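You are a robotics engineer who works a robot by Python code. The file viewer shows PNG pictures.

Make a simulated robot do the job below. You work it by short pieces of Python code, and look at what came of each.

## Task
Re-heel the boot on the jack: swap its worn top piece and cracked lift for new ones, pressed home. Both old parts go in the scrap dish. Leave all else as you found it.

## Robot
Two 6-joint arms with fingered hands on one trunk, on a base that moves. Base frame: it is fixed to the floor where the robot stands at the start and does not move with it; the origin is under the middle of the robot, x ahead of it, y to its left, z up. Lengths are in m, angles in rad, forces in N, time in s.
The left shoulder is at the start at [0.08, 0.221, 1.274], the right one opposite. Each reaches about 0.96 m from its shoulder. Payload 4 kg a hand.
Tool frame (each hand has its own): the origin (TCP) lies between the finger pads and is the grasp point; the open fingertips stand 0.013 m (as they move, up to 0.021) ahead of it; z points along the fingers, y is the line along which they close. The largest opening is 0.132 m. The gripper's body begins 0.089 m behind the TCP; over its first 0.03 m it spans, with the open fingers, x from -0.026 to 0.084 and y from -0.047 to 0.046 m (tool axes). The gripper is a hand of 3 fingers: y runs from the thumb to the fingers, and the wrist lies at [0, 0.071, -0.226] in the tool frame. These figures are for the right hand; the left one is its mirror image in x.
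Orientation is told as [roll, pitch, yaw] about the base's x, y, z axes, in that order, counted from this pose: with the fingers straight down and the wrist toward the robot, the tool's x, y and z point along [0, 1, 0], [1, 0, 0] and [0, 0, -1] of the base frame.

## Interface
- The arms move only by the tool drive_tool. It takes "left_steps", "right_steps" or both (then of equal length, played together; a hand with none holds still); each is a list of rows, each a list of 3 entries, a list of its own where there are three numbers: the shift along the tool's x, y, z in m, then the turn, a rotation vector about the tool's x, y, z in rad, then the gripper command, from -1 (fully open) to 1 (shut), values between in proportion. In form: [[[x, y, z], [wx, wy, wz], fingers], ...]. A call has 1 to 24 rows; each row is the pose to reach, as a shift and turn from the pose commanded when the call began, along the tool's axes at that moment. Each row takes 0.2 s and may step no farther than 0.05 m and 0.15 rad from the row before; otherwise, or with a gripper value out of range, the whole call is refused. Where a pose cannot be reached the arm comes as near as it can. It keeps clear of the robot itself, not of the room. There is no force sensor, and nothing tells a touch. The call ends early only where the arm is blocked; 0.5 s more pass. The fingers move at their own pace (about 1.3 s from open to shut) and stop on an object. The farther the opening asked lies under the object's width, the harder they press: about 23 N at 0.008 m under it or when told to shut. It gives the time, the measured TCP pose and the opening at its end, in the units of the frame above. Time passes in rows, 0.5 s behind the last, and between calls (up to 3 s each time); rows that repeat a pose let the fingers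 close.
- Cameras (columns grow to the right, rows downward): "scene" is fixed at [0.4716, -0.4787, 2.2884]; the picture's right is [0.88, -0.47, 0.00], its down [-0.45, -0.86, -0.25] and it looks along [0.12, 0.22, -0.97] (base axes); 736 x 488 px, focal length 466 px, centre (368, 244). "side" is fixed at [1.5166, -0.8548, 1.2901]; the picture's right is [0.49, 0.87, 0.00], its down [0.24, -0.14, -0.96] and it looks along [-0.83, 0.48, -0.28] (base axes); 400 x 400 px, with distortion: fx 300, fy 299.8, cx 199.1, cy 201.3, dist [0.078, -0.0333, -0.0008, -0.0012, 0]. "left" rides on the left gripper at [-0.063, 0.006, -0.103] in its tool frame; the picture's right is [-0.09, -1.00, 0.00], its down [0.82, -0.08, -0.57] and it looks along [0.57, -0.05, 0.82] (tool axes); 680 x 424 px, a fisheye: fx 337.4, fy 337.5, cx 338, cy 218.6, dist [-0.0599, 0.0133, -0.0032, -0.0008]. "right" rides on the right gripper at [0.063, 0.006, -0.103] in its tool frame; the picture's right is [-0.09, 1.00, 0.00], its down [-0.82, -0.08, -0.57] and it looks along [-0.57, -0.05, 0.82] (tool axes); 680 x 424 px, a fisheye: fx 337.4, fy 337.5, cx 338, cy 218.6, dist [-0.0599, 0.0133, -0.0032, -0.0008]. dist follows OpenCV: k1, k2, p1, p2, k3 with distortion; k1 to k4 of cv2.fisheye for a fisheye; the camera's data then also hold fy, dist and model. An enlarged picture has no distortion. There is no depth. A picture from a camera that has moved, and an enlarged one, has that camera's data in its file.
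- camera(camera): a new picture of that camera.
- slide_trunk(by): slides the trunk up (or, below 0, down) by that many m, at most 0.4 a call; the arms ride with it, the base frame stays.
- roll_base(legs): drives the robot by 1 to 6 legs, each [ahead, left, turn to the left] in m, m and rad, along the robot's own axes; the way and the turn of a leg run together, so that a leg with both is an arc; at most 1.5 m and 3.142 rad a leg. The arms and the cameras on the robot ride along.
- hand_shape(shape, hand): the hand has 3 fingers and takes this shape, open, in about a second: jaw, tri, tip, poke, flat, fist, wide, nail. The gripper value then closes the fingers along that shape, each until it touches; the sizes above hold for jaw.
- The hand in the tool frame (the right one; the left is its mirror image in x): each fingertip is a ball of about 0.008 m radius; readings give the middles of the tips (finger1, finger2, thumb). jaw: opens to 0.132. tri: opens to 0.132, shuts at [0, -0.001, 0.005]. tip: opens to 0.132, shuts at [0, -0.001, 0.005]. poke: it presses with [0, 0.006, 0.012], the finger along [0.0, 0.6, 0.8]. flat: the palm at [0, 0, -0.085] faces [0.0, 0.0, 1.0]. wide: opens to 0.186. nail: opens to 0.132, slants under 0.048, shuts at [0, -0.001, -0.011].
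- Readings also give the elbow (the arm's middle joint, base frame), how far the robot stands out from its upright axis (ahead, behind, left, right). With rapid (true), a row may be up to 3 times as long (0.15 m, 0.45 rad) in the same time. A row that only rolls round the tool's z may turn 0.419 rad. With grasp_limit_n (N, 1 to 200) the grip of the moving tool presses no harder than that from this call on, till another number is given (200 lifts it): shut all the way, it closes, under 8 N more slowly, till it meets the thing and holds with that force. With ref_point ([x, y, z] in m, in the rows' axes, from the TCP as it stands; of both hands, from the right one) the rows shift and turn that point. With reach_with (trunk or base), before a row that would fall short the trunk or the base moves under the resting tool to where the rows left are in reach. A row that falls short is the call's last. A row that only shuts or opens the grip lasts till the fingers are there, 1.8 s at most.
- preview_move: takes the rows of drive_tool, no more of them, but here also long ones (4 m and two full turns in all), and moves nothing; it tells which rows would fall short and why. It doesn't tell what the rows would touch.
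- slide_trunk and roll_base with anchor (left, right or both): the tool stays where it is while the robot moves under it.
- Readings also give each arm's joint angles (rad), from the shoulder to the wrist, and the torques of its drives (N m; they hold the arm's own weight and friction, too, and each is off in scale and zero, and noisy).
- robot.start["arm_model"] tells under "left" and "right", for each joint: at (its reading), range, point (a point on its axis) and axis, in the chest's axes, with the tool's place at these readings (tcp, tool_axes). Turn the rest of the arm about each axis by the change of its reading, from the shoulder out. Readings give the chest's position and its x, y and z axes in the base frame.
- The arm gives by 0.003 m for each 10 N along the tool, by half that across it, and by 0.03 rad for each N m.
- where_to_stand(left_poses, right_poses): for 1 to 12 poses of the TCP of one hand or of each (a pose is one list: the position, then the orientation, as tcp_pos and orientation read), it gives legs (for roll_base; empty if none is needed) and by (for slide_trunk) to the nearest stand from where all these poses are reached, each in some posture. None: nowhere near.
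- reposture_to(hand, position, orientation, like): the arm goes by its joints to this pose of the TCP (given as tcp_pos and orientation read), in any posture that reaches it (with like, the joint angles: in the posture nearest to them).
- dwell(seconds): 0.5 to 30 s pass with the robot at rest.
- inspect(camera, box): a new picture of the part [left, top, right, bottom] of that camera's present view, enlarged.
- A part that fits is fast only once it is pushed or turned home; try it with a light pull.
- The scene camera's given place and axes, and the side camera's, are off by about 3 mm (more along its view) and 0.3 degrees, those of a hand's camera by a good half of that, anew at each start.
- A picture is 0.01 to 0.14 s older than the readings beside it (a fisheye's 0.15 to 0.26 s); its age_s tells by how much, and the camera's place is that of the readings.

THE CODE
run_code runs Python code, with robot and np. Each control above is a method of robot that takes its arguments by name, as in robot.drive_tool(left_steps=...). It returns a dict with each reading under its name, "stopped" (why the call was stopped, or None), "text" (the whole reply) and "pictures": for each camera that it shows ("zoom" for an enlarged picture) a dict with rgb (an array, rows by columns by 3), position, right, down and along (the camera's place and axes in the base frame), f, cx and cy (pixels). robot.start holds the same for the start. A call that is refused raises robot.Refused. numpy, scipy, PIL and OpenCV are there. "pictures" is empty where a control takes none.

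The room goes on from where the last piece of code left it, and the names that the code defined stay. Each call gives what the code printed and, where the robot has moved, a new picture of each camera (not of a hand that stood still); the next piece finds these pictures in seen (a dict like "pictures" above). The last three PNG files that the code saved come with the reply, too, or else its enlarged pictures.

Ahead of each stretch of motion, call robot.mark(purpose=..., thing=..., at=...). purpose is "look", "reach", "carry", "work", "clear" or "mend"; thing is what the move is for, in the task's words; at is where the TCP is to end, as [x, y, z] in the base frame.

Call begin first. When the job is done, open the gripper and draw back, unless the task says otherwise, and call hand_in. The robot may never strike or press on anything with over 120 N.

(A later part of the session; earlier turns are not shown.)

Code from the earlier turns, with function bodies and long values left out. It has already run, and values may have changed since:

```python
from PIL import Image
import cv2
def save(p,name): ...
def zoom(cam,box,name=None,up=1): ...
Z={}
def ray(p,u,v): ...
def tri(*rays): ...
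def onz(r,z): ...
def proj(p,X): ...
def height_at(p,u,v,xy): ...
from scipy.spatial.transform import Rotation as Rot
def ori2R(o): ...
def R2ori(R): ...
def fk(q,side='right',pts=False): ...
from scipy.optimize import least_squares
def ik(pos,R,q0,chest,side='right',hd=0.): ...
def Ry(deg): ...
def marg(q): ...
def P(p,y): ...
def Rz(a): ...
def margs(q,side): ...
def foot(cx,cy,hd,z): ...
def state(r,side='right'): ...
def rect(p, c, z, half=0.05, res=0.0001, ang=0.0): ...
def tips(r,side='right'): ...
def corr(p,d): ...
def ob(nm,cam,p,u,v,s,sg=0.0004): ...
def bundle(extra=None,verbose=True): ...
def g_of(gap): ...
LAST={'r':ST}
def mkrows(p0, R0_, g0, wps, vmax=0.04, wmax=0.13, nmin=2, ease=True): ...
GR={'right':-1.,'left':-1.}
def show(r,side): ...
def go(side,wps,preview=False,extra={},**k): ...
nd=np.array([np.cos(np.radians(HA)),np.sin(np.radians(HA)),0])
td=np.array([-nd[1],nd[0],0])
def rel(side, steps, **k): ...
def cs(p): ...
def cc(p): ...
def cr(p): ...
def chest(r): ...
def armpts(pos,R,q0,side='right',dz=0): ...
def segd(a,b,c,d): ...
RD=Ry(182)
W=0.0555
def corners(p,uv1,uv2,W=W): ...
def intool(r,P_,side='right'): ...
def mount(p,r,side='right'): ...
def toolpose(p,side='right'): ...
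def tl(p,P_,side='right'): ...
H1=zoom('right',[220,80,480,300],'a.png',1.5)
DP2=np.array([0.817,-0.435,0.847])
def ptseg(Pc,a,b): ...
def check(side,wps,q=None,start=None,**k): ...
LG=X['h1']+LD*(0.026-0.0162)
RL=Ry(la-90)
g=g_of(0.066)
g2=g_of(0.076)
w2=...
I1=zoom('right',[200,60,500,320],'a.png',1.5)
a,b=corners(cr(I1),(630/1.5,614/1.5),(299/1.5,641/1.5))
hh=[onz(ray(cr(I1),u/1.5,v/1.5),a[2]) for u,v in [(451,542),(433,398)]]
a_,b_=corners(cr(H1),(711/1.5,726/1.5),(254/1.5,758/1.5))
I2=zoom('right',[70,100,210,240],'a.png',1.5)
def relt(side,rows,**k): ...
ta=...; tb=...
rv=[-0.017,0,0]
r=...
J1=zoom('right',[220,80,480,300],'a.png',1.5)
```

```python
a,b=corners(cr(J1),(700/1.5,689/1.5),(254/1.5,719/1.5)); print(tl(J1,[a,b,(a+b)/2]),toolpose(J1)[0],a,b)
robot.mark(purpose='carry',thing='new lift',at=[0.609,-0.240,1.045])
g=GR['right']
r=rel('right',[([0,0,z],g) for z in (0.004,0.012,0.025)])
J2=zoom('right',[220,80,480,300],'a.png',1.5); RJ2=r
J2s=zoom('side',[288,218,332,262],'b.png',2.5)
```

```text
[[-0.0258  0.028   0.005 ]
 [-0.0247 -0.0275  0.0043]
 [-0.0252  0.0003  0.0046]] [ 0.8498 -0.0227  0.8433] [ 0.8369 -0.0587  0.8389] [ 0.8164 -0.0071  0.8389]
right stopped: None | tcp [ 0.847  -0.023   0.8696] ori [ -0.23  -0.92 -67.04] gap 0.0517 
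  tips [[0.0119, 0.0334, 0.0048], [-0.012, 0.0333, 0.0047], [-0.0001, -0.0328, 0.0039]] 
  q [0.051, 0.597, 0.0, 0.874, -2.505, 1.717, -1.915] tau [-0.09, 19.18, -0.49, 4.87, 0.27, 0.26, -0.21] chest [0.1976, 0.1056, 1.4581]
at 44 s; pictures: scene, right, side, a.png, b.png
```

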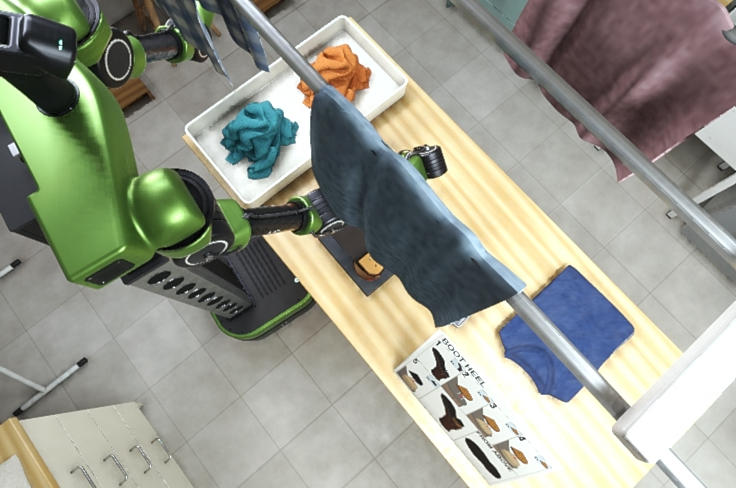

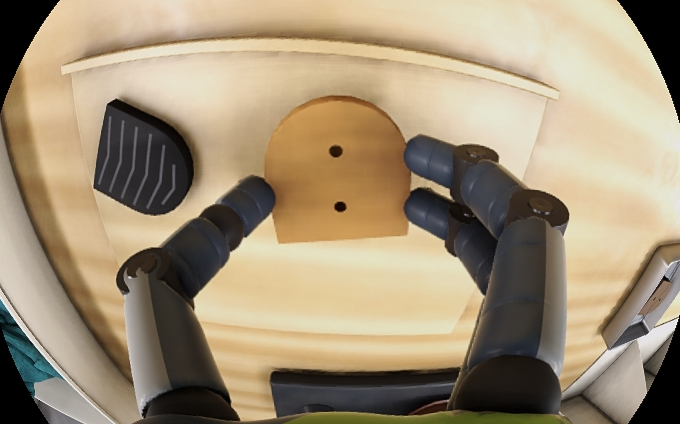

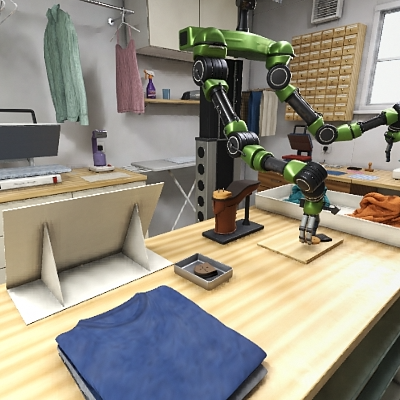

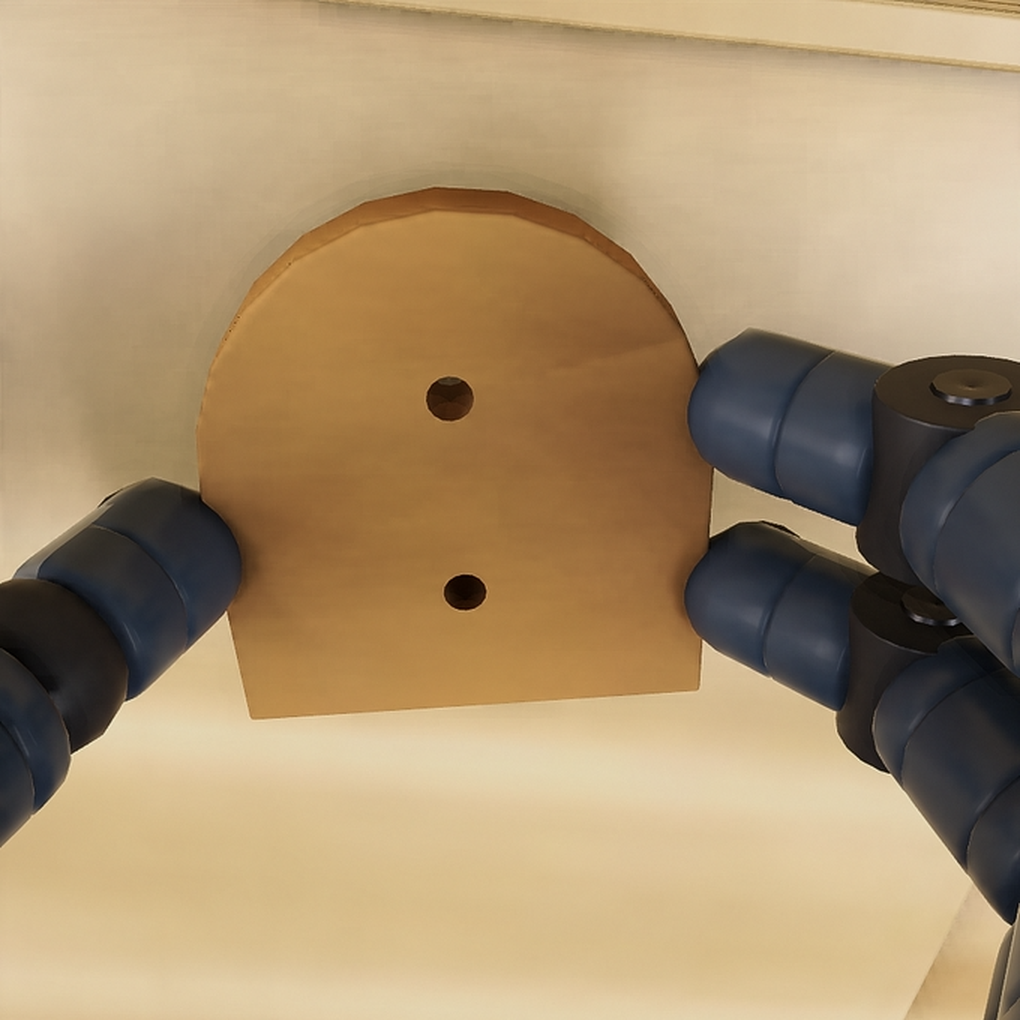

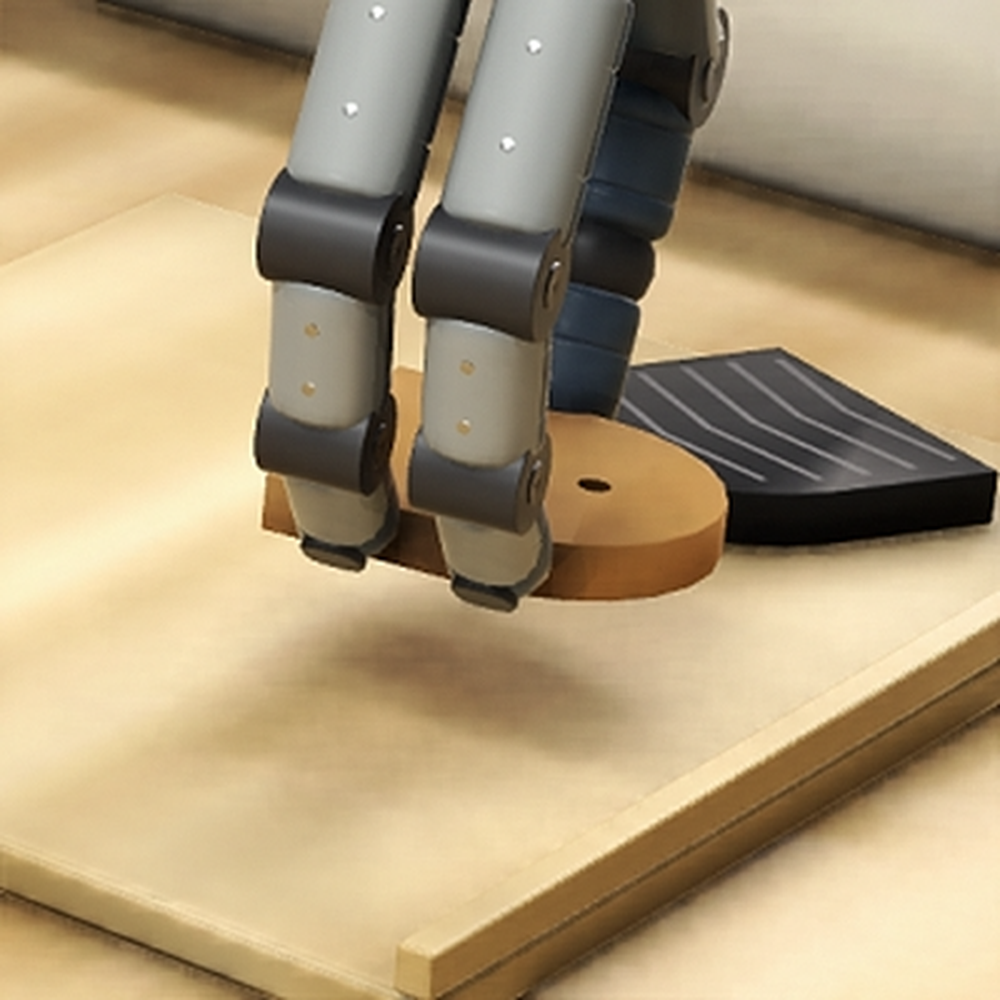

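```python
a,b=corners(cr(J2),(699/1.5,689/1.5),(253/1.5,719/1.5))
tJ,RJ=toolpose(J2); mid_t=tl(J2,(a+b)/2); hd_l=np.degrees(np.arctan2(*(b-a)[[1,0]])); print(mid_t,hd_l)
dR=Rz(np.radians(12.15-hd_l)); RT=dR@RJ
PT=np.array([0.6022,-0.2138,1.0385])-RT@mid_t; print(PT,np.degrees(R2ori(RT)))
g=GR['right']
def Ri(f): return Rz(np.radians((12.15-hd_l)*f))@RJ
w=[([0.84,-0.05,0.93],Ri(0.13),g),([0.78,-0.15,1.03],Ri(0.55),g),([0.68,-0.22,1.062],Ri(0.92),g),(PT+[0,0,0.014],RT,g,0.03),(PT,RT,g,0.012)]
check('right',w); rows=go('right',w,preview=True)
```

```text
[-0.0252  0.0002  0.0046] 111.64811428508594
[ 0.6083 -0.2383  1.0429] [  -0.379   -0.905 -166.503]
[ 0.845 -0.031  0.891] [ 0.07  0.56  0.    0.98 -2.49  1.75 -1.82] 0.0 boot 0.095 elbow [ 0.53 -0.1   1.16]
[ 0.841 -0.047  0.925] [ 0.1   0.51  0.    1.17 -2.46  1.79 -1.66] 0.0 boot 0.097 elbow [ 0.51 -0.11  1.15]
[ 0.835 -0.064  0.949] [ 0.13  0.47  0.    1.3  -2.44  1.81 -1.52] 0.0 boot 0.1 elbow [ 0.5  -0.12  1.14]
[ 0.827 -0.082  0.971] [ 0.17  0.44  0.    1.43 -2.44  1.81 -1.39] 0.0 boot 0.102 elbow [ 0.49 -0.12  1.13]
[ 0.816 -0.1    0.991] [ 0.2   0.4   0.    1.54 -2.44  1.82 -1.27] 0.0 boot 0.102 elbow [ 0.48 -0.13  1.13]
[ 0.805 -0.118  1.007] [ 0.24  0.37  0.    1.64 -2.45  1.81 -1.16] 0.0 boot 0.102 elbow [ 0.46 -0.13  1.12]
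[ 0.792 -0.136  1.021] [ 0.28  0.34  0.    1.73 -2.46  1.81 -1.06] 0.0 boot 0.102 elbow [ 0.45 -0.14  1.12]
[ 0.778 -0.152  1.031] [ 0.31  0.3   0.    1.81 -2.49  1.8  -0.96] 0.0 boot 0.104 elbow [ 0.44 -0.14  1.11]
[ 0.762 -0.168  1.041] [ 0.35  0.26  0.    1.9  -2.52  1.78 -0.86] 0.0 boot 0.107 elbow [ 0.42 -0.14  1.11]
[ 0.743 -0.184  1.049] [ 0.38  0.22  0.    1.99 -2.57  1.77 -0.76] 0.0 boot 0.111 elbow [ 0.41 -0.14  1.1 ]
[ 0.722 -0.198  1.056] [ 0.42  0.18  0.    2.07 -2.61  1.76 -0.66] 0.0 boot 0.118 elbow [ 0.39 -0.14  1.1 ]
[ 0.7   -0.211  1.061] [ 0.46  0.13  0.    2.15 -2.65  1.76 -0.59] 0.0 boot 0.126 elbow [ 0.38 -0.14  1.09]
[ 0.676 -0.222  1.062] [ 0.5   0.08  0.    2.22 -2.68  1.76 -0.55] 0.0 boot 0.137 elbow [ 0.36 -0.14  1.09]
[ 0.64  -0.231  1.061] [ 0.56  0.    0.    2.31 -2.68  1.76 -0.54] 0.0 boot 0.155 elbow [ 0.33 -0.13  1.08]
[ 0.611 -0.238  1.058] [ 0.62 -0.07  0.    2.38 -2.68  1.76 -0.54] 0.0 boot 0.172 elbow [ 0.31 -0.11  1.08]
[ 0.608 -0.238  1.05 ] [ 0.62 -0.08  0.    2.37 -2.68  1.74 -0.56] 0.0 boot 0.174 elbow [ 0.3  -0.11  1.08]
[ 0.608 -0.238  1.043] [ 0.62 -0.1   0.    2.36 -2.68  1.72 -0.57] 0.0 boot 0.173 elbow [ 0.3  -0.11  1.08]
17 every row is in reach
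right fingertips at the last pose, as now bent (base frame): [[0.579, -0.256, 1.037], [0.574, -0.232, 1.038], [0.641, -0.229, 1.039]]
at 44 s; pictures: scene, side
```

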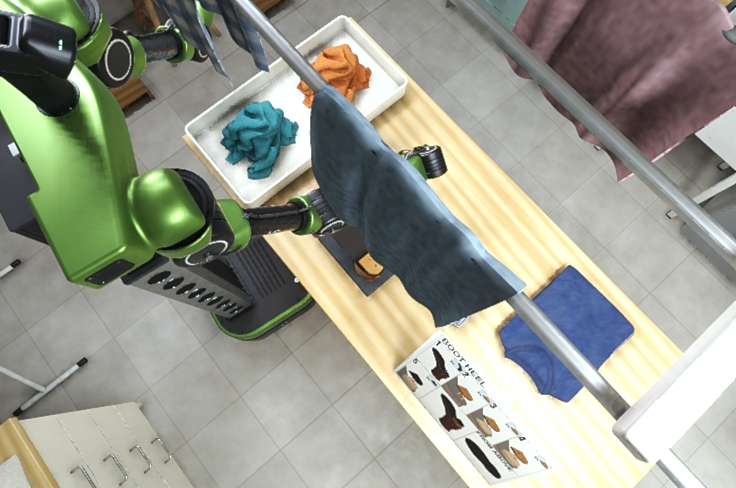

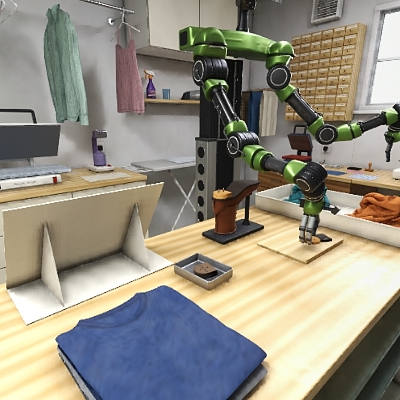

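```python
def go2(side,wps,start,extra={},**k):
    rows=mkrows(start[0],start[1],GR[side],wps,**k)
    r=robot.drive_tool(**{side+'_steps':rows},**extra); GR[side]=rows[-1][2]; LAST['r']=r; show(r,side); return r
print(tJ,state(RJ2)[0])
st=((tJ+state(RJ2)[0]+toolpose(J1)[0]+[0,0,0.025])/3,RJ)
r=go2('right',w,st); RK1=r
K1=zoom('right',[220,80,480,300],'a.png',1.5)
K1s=zoom('side',[200,162,248,210],'b.png',2.5)
```

```text
[ 0.8492 -0.0238  0.87  ] [ 0.847  -0.023   0.8696]
right stopped: None | tcp [ 0.6067 -0.2347  1.0435] ori [   0.     -0.8  -166.62] gap 0.0514 
  tips [[0.0119, 0.0334, 0.0048], [-0.012, 0.0333, 0.0047], [-0.0001, -0.0328, 0.0039]] 
  q [0.614, -0.115, 0.0, 2.375, -2.686, 1.707, -0.564] tau [-0.65, 5.93, 0.03, 4.16, 0.04, -0.54, -0.23] chest [0.1947, 0.1046, 1.4581]
at 48 s; pictures: scene, right, side, a.png, b.png
```

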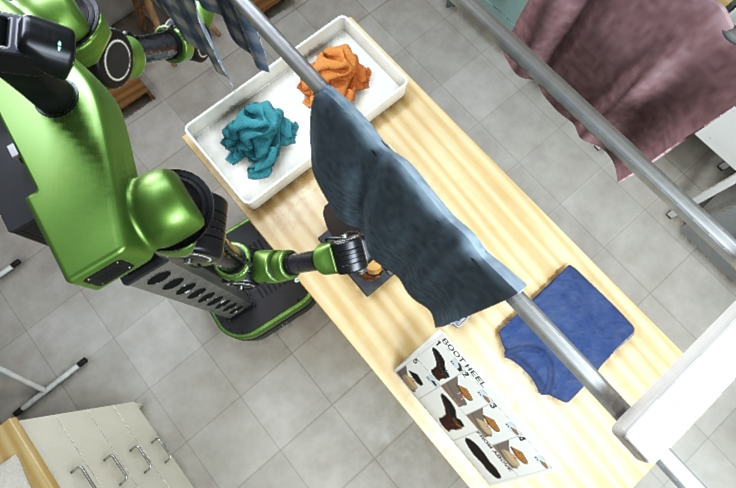

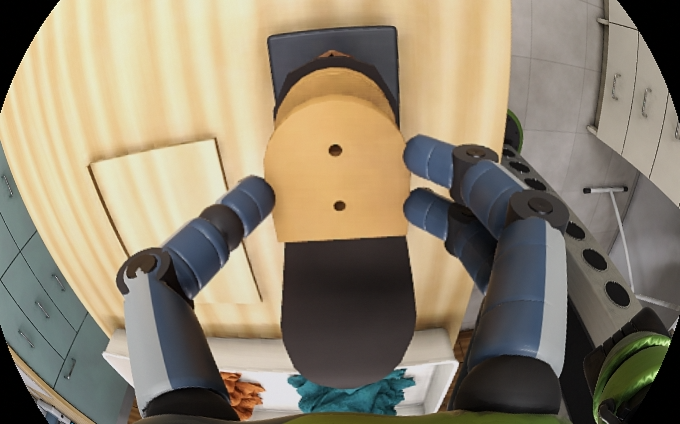

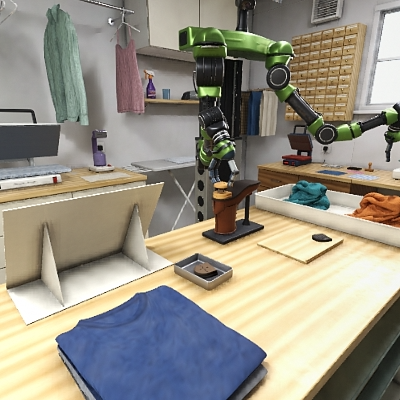

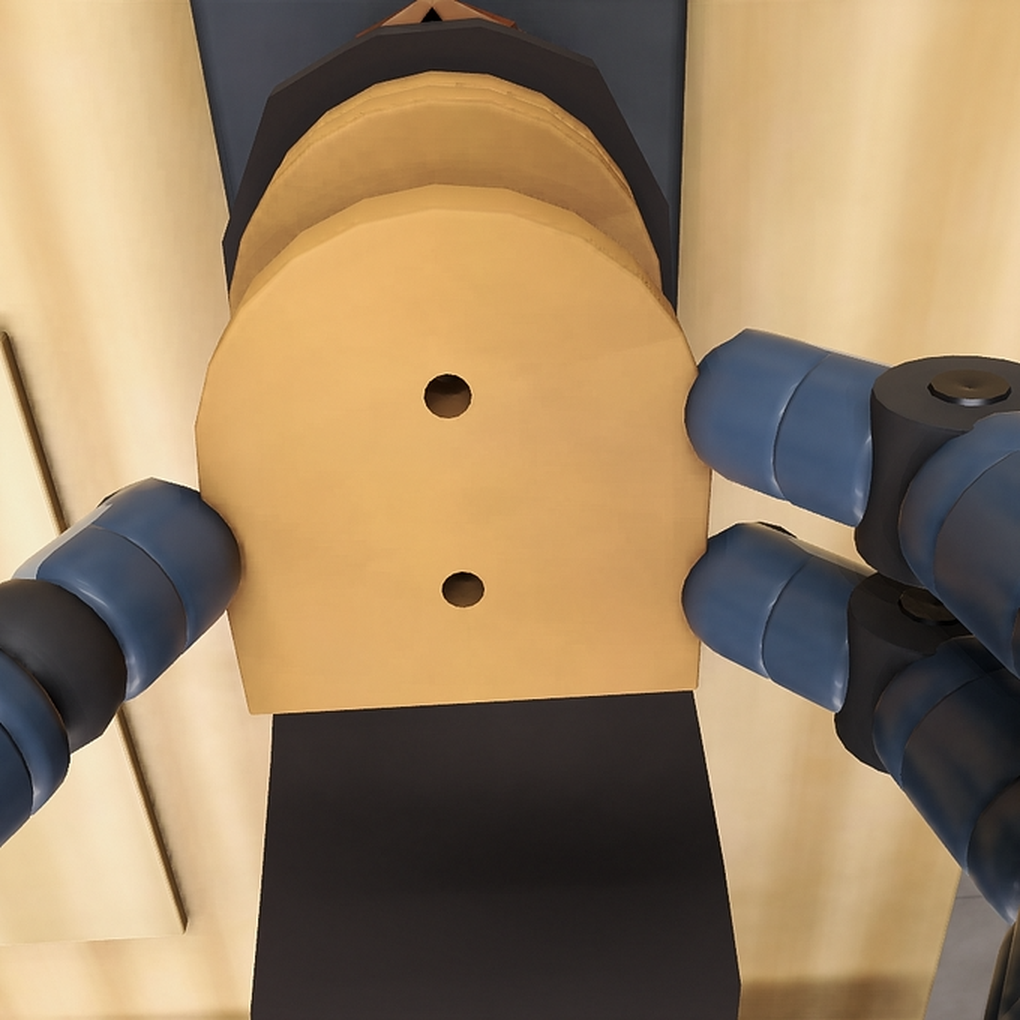

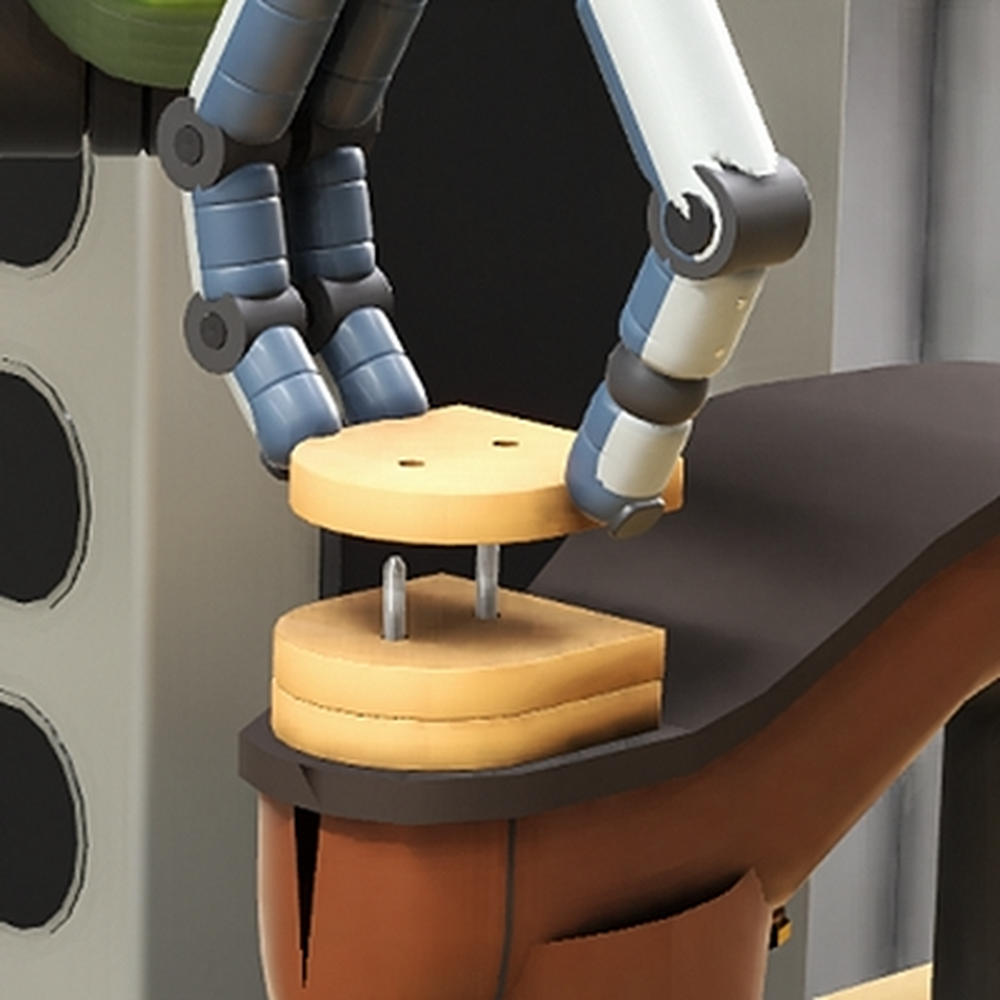

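```python
TH=0.0096; LS=0.0318
OUT=np.array([[-W/2,0]]+[[-W/2*np.cos(t),-LS-W/2*np.sin(t)] for t in np.radians(np.arange(0,181,15))]+[[W/2,0]])
HOLE=np.array([[0,-0.0164],[0,-0.0404]])
def part_pts(P2,pose,dz=0):
    # pose: x,y,z,heading(deg)[,tilt about own x, own y (rad)]
    R=Rz(np.radians(pose[3]))
    if len(pose)>4: R=R@Rot.from_rotvec([pose[4],pose[5],0]).as_matrix()
    return np.c_[P2,np.full(len(P2),dz)]@R.T+pose[:3]
def overlay(p,items,name,s=1.5,crop=None):
    im=cv2.resize(p['rgb'],None,fx=s,fy=s,interpolation=cv2.INTER_CUBIC)
    for Pw,col,closed in items:
        uv=proj(p,Pw)*s-0.5
        if closed is None:
            for u in uv: cv2.drawMarker(im,tuple(u.round().astype(int).tolist()),col,cv2.MARKER_CROSS,9,1)
        else: cv2.polylines(im,[(uv*16).round().astype(np.int32)],closed,col,1,cv2.LINE_AA,4)
    if crop: im=im[crop[1]:crop[3],crop[0]:crop[2]]
    Image.fromarray(im).save(name)
def fitpose(obs,x0,prior=None):
    # obs: (pic, model xy, dz, u, v)
    def f(x):
        r=[]
        for p,m,dz,u,v in obs:
            Pw=part_pts(np.array([m]),x,dz)[0]; r+=list((proj(p,Pw)-[u,v])*((Pw-p['position'])@p['along'])/p['f']/0.00015)
        if prior: r+=prior(x)
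        return np.array(r)
    s=least_squares(f,x0,x_scale=[1e-3,1e-3,1e-3,1]+[0.01]*(len(x0)-4)); return s.x,s.fun
k=cr(K1)
obs=[(k,OUT[0],0,698/1.5,687/1.5),(k,OUT[-1],0,251/1.5,715/1.5),(k,HOLE[0],0,463/1.5,590/1.5),(k,HOLE[1],0,448/1.5,396/1.5),(k,OUT[7],-TH,440/1.5,184/1.5)]
LP,res=fitpose(obs,np.array([0.602,-0.21,1.038,12.])); print(LP,res.round(1))
K2=zoom('right',[270,55,410,145]); k2=cr(K2)
SPz=1.0263-2*TH
SP=np.array([0.6022,-0.2138,SPz,12.15])
Image.fromarray(K2['rgb']).resize((1360,1360)).crop((0,200,1360,1100)).save('b.png')
overlay(k2,[(part_pts(OUT,LP,-TH),(0,0,255),None),(part_pts(OUT,LP),(0,0,255),None),(part_pts(OUT,SP),(255,0,0),None),(part_pts(OUT,SP,-2*TH),(255,0,0),None)],'a.png',2,(0,200,1360,1100))
```

```text
[ 0.6013 -0.2094  1.0374 11.6687] [-0.8  0.7 -0.  -1.1  1.3  0.4  1.7  1.1 -2.1 -1.1]
at 48 s; pictures: b.png, a.png
```

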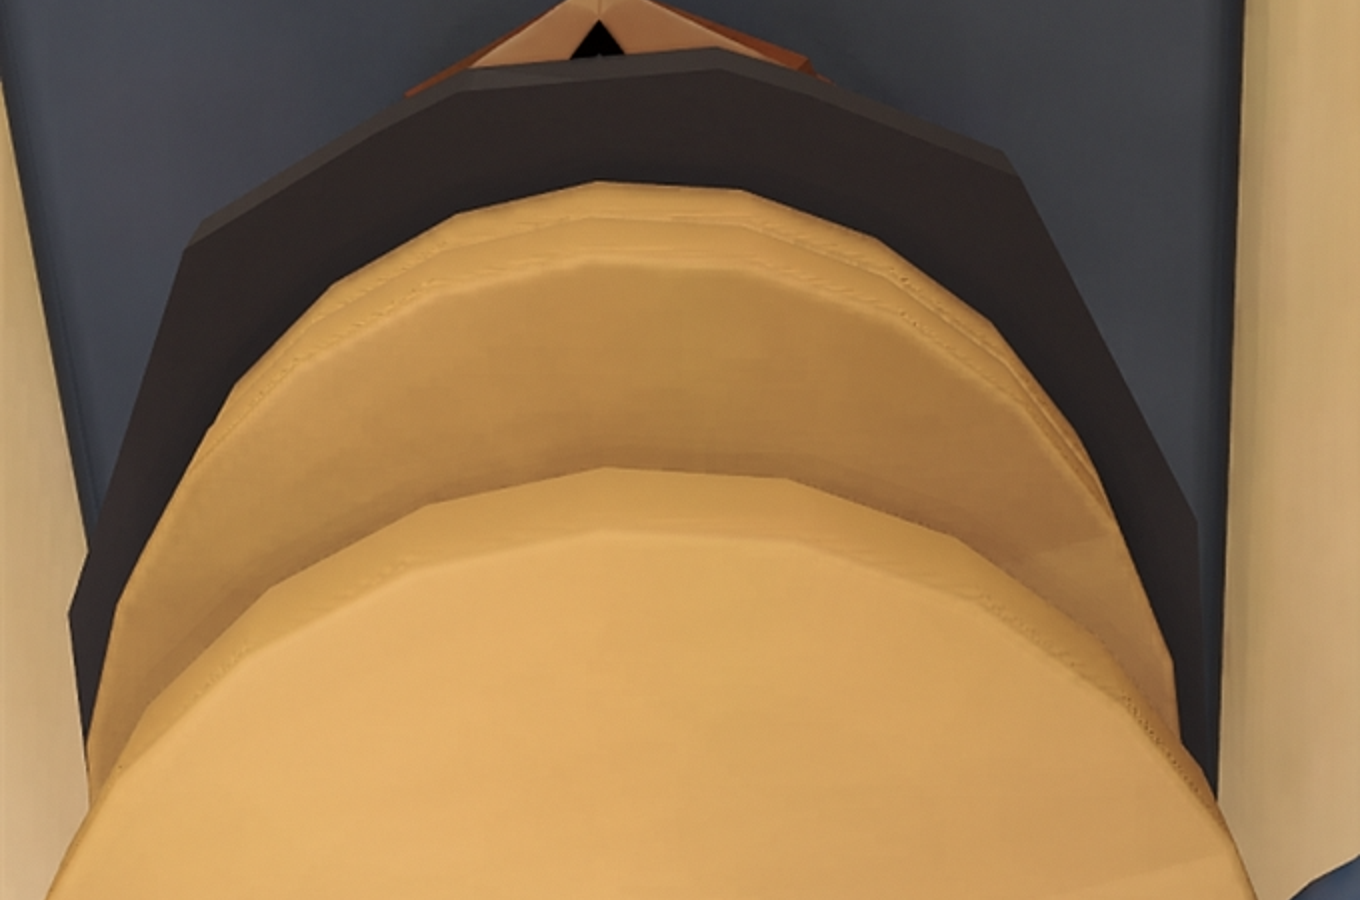

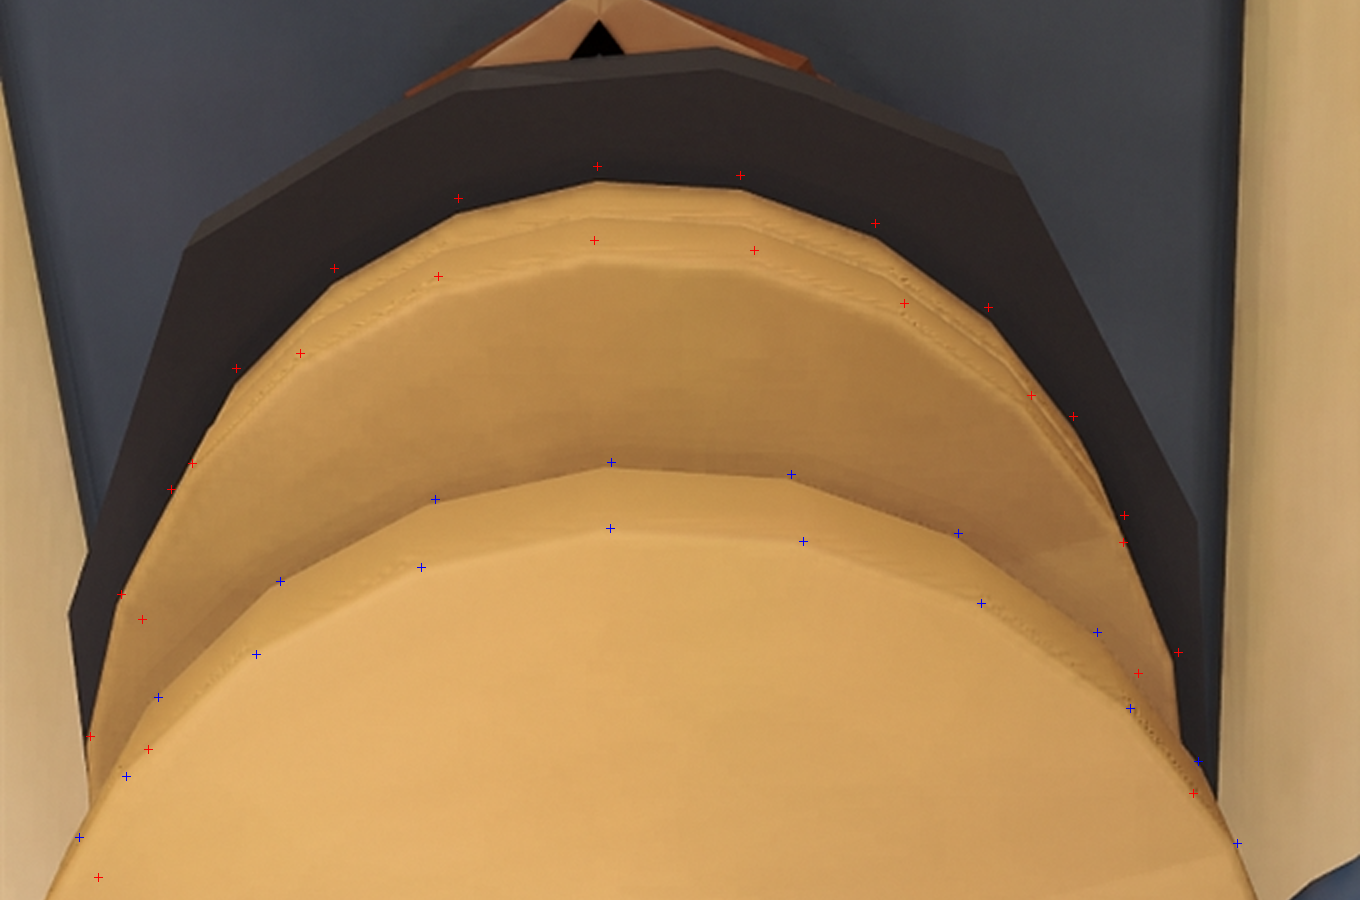

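```python
def q2(u,v): return u/2,(v+200)/2
obsS=[(k2,OUT[i],-2*TH,*q2(u,v)) for i,(u,v) in zip([10,9,8,7,6,5,4],[(235,383),(332,283),(457,214),(597,181),(742,190),(877,238),(990,322)])]+[(k2,OUT[i],0,*q2(u,v)) for i,(u,v) in zip([2,11,12],[(1173,661),(117,604),(86,748)])]
SP,res=fitpose(obsS,SP); print('stack',SP,res.round(1))
obsL=obs[:4]+[(k2,OUT[i],-TH,*q2(u,v)) for i,(u,v) in zip([7,6,5,8,9,10],[(606,467),(787,478),(955,536),(430,504),(273,587),(147,708)])]
LP,res=fitpose(obsL,LP); print('lift',LP,res.round(1))
LP6,res=fitpose(obsL,np.r_[LP,0,0]); print('lift6',LP6,res.round(1))
print('hole offset',(part_pts(HOLE,SP)-part_pts(HOLE,LP,-TH))@np.array([nd,td,[0,0,1]]).T)
print('apex offset',(part_pts(OUT[7:8],SP)-part_pts(OUT[7:8],LP,-TH))@np.array([nd,td,[0,0,1]]).T)
ks=cs(K1s)
print('side model stack',proj(ks,part_pts(np.r_[OUT[[0,-1]],HOLE],SP)).round(1)*2.5)
print('side model lift',proj(ks,part_pts(np.r_[OUT[[0,-1]],HOLE],LP)).round(1)*2.5)
print('seen stack (443,572),(665,630),(487,617),(395,638); lift (461,404),(682,460),(505,443),(411,463)')
```

```text
stack [ 0.6023 -0.2132  1.0074 12.0121] [ 0.2 -0.8  0.4 -0.6 -0.  -0.7 -0.2 -0.3 -0.8 -0.3 -1.2 -0.  -1.1 -0.3
  1.1  1.9  0.8  1.1  0.7  0.2]
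lift [ 0.6013 -0.2093  1.0374 11.9656] [-0.7  0.3  0.3  0.1  0.8  0.9  0.4  1.8 -0.6 -0.3 -0.9 -0.4 -1.  -0.4
 -0.4 -0.1  0.3 -0.3  1.8 -1.5]
lift6 [ 0.6013 -0.2093  1.0373 11.9298 -0.0024 -0.0025] [-0.8  0.   0.2  0.2  0.8  0.9  0.5  1.9 -0.5 -0.4 -0.8 -0.4 -0.9 -0.4
 -0.4 -0.1  0.2 -0.3  1.7 -1.4]
hole offset [[ 0.0002 -0.0041 -0.0204]
 [ 0.0002 -0.0041 -0.0204]]
apex offset [[ 0.0002 -0.0041 -0.0204]]
side model stack [[446.5  568.75]
 [667.75 624.5 ]
 [492.75 610.75]
 [399.5  633.  ]]
side model lift [[464.5  407.75]
 [687.5  458.25]
 [511.5  445.75]
 [418.   465.75]]
seen stack (443,572),(665,630),(487,617),(395,638); lift (461,404),(682,460),(505,443),(411,463)
at 48 s; pictures: none, as the robot has not moved
```

```python
robot.mark(purpose='carry',thing='new lift',at=[0.608,-0.2385,1.0215])
g=GR['right']; s=-0.0040*td+0.0002*nd
r=rel('right',[(s*0.6+[0,0,-0.0015],g),(s+[0,0,-0.004],g)])
K3=zoom('right',[220,80,480,300]); K4=zoom('right',[270,55,410,145]); K3s=zoom('side',[200,162,248,210],'b.png',2.5)
k3,k4=cr(K3),cr(K4)
Image.fromarray(K4['rgb']).resize((1360,1360)).crop((0,200,1360,1100)).save('c.png')
overlay(k3,[(part_pts(OUT,SP),(255,0,0),None),(part_pts(OUT,SP,-2*TH),(255,0,0),None)],'a.png',1.5)
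```

```text
right stopped: None | tcp [ 0.6067 -0.2397  1.0388] ori [   0.     -0.8  -166.62] gap 0.0514 
  tips [[0.0119, 0.0334, 0.0048], [-0.012, 0.0333, 0.0047], [-0.0001, -0.0328, 0.0039]] 
  q [0.627, -0.112, 0.0, 2.358, -2.679, 1.702, -0.579] tau [0.13, 6.75, 0.1, 3.66, 0.14, -0.44, -0.21] chest [0.1948, 0.1045, 1.4581]
at 48 s; pictures: scene, right, side, b.png, c.png, a.png
```

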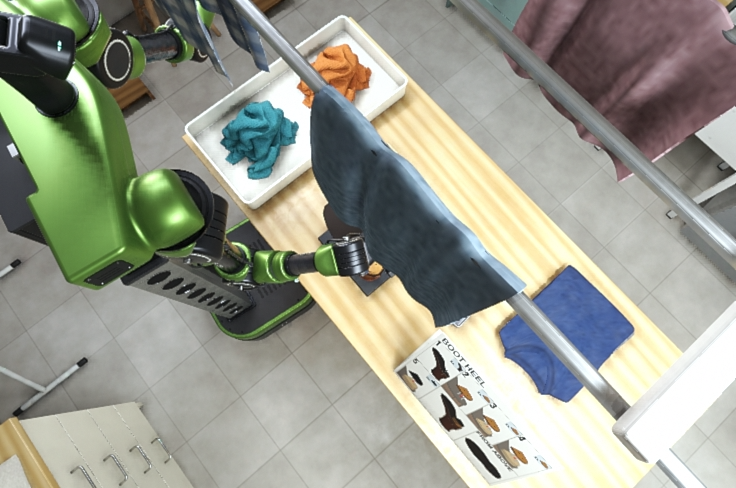

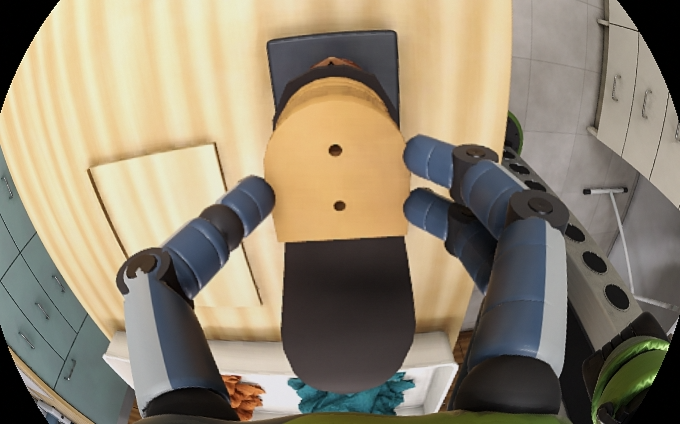

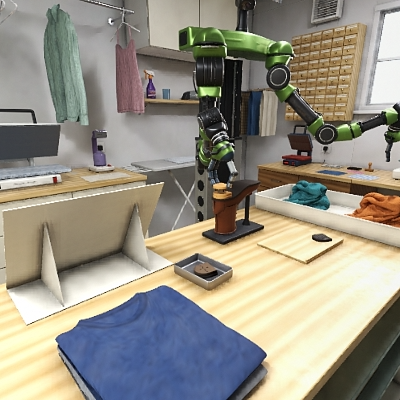

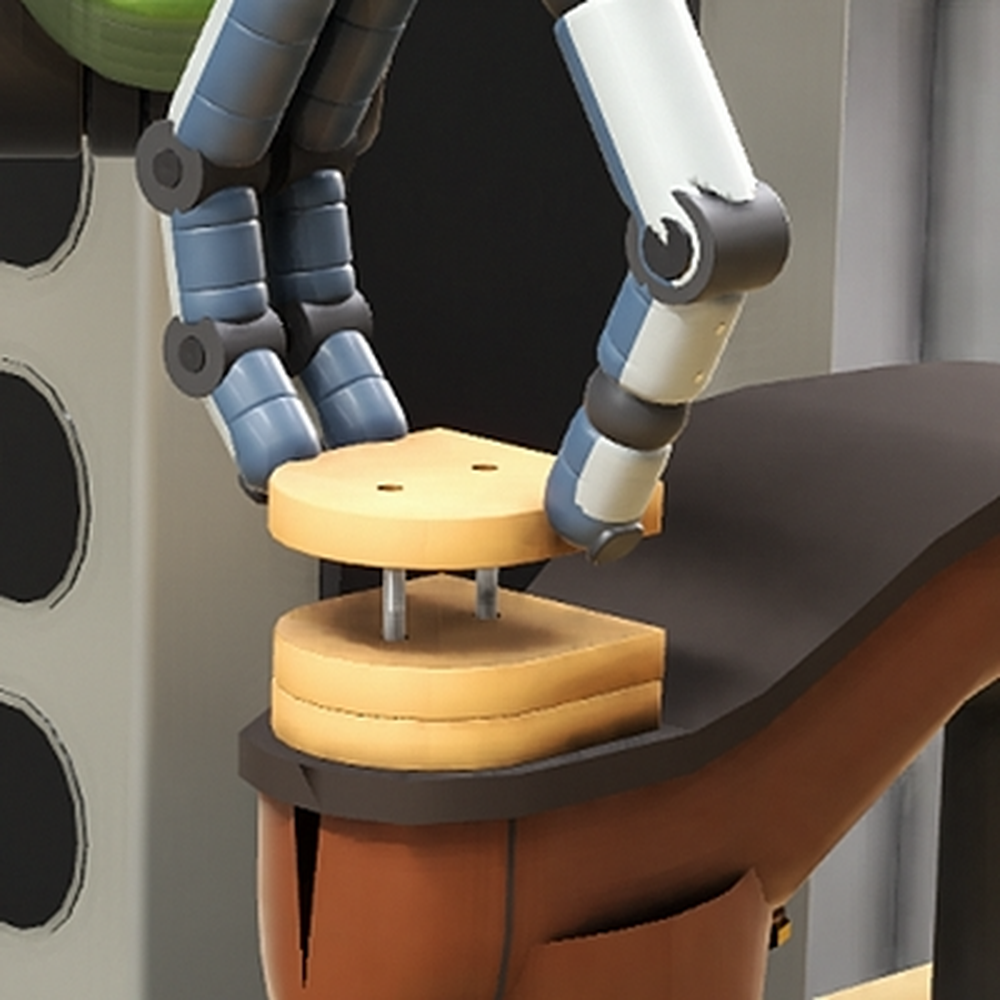

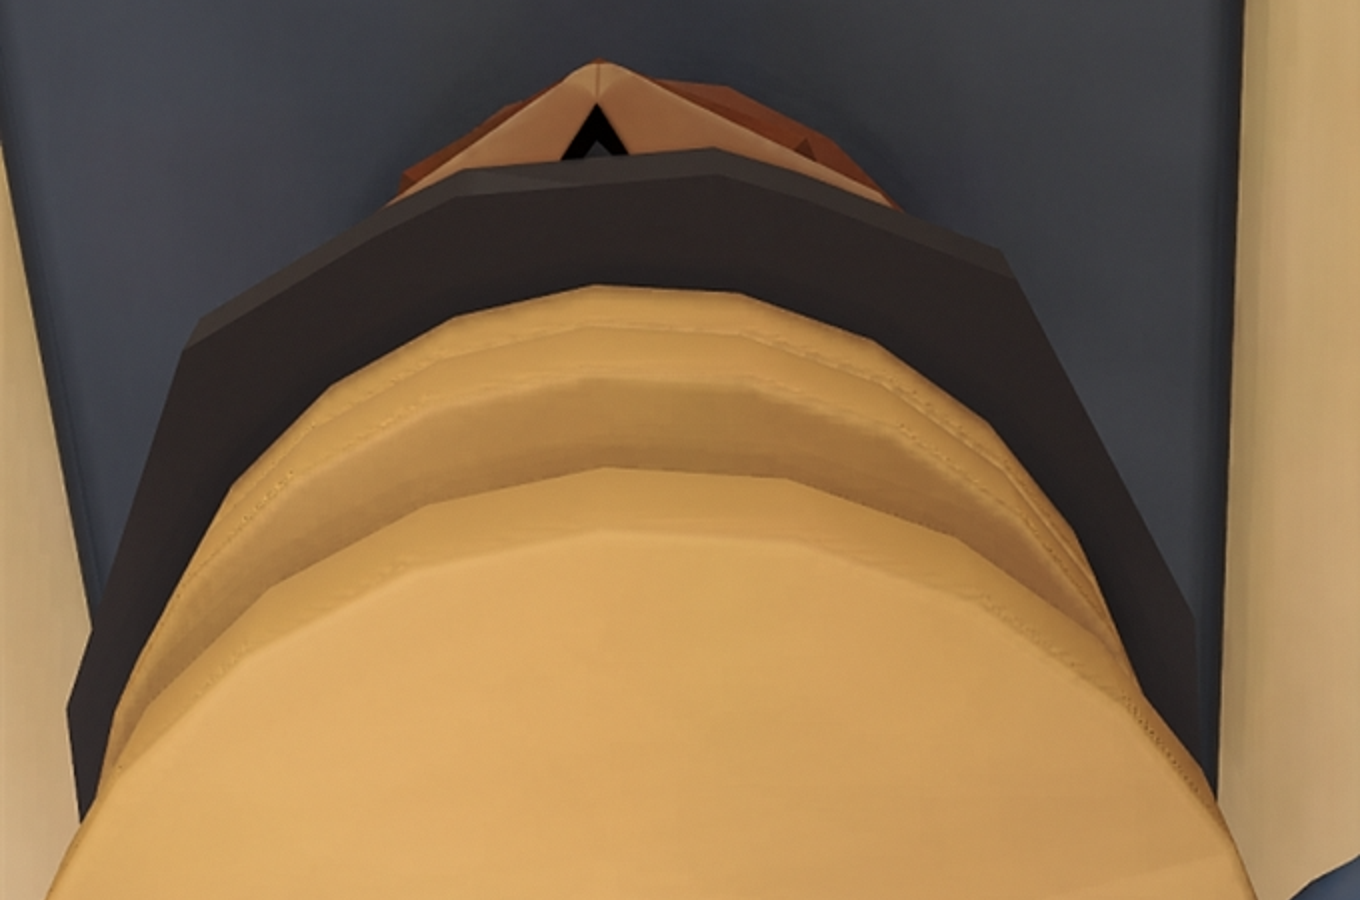

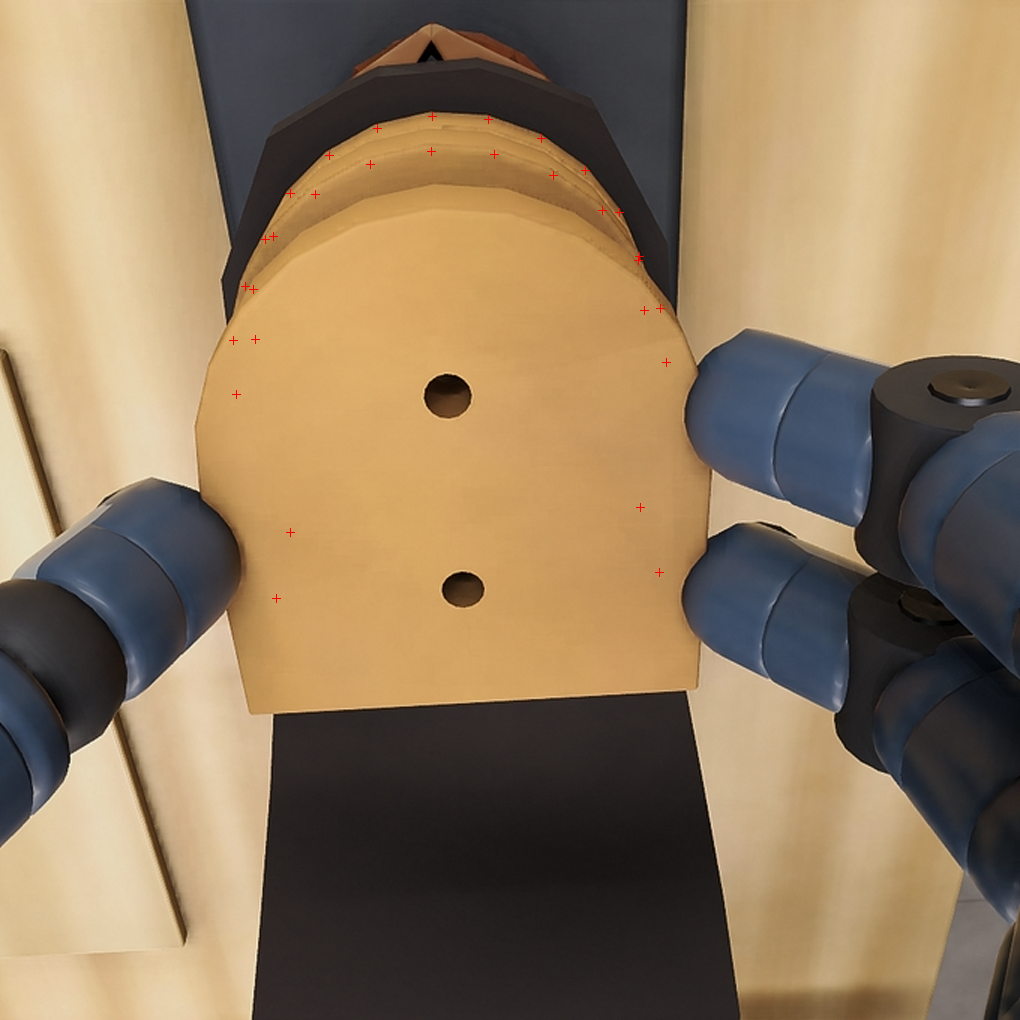

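```python
obsS=[(k4,OUT[i],-2*TH,*q2(u,v)) for i,(u,v) in zip([10,9,8,7,6,5,4],[(231,488),(330,386),(454,318),(595,285),(740,293),(873,339),(985,421)])]+[(k4,OUT[i],0,*q2(u,v)) for i,(u,v) in zip([11],[(114,712)])]
SP2,res=fitpose(obsS,SP); print('stack',SP2,res.round(1))
obsL=[(k3,)+o[1:] for o in obs[:4]]+[(k4,OUT[i],-TH,*q2(u,v)) for i,(u,v) in zip([7,6,5,8,9,10],[(606,467),(787,478),(955,536),(430,504),(273,587),(147,708)])]
LP2,res=fitpose(obsL,LP); print('lift',LP2,res.round(1))
print('hole offset',(part_pts(HOLE,SP2)-part_pts(HOLE,LP2,-TH))@np.array([nd,td,[0,0,1]]).T)
ks=cs(K3s)
print((proj(ks,part_pts(np.r_[OUT[[0,-1]],HOLE],LP2))-proj(ks,part_pts(np.r_[OUT[[0,-1]],HOLE],SP2)))*2.5)
print('seen',np.array([(440,428),(662,483),(484,467),(390,487)])-np.array([(443,572),(665,630),(487,617),(395,638)]))
```

```text
stack [ 0.6027 -0.2139  1.0088 12.0185] [ 0.5 -1.9  0.1 -0.5  0.  -0.7 -0.4 -0.2 -0.8 -0.  -0.3  0.6  0.3  0.5
  0.6  2.2]
lift [ 0.6022 -0.2141  1.0352 11.872 ] [-0.7  0.3  0.3  0.2  0.8  0.8  0.4  1.7 -0.6 -0.3 -0.9 -0.4 -1.1 -0.4
 -0.4 -0.1  0.3 -0.3  1.9 -1.4]
hole offset [[ 0.0006  0.0001 -0.0168]
 [ 0.0006  0.0001 -0.0168]]
[[   0.8947 -139.3536]
 [   1.7784 -143.8574]
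 [   0.7654 -142.8318]
 [  -0.0608 -144.7192]]
seen [[  -3 -144]
 [  -3 -147]
 [  -3 -150]
 [  -5 -151]]
at 48 s; pictures: none, as the robot has not moved
```

```python
robot.mark(purpose='work',thing='new lift',at=[0.608,-0.2385,1.0205])
tau0=np.array(LAST['r']['right_joint torques'])
g=GR['right']; s=0.0007*nd+0.0002*td
r=rel('right',[(s+[0,0,-z],g) for z in (0.001,0.003,0.006,0.0095,0.013,0.016,0.0185)])
L1=zoom('right',[220,80,480,300],'a.png',1.5); L1s=zoom('side',[200,162,248,210],'b.png',2.5)
```

```text
right stopped: None | tcp [ 0.6092 -0.2391  1.0321] ori [   0.4    -0.34 -166.62] gap 0.0526 
  tips [[0.0117, 0.0343, 0.0045], [-0.012, 0.0343, 0.0047], [-0.0004, -0.0317, 0.0019]] 
  q [0.625, -0.119, 0.0, 2.335, -2.683, 1.667, -0.595] tau [0.04, -1.9, -0.1, -4.84, -0.61, 0.83, -0.2] chest [0.1925, 0.1063, 1.4595]
at 50 s; pictures: scene, right, side, a.png, b.png
```

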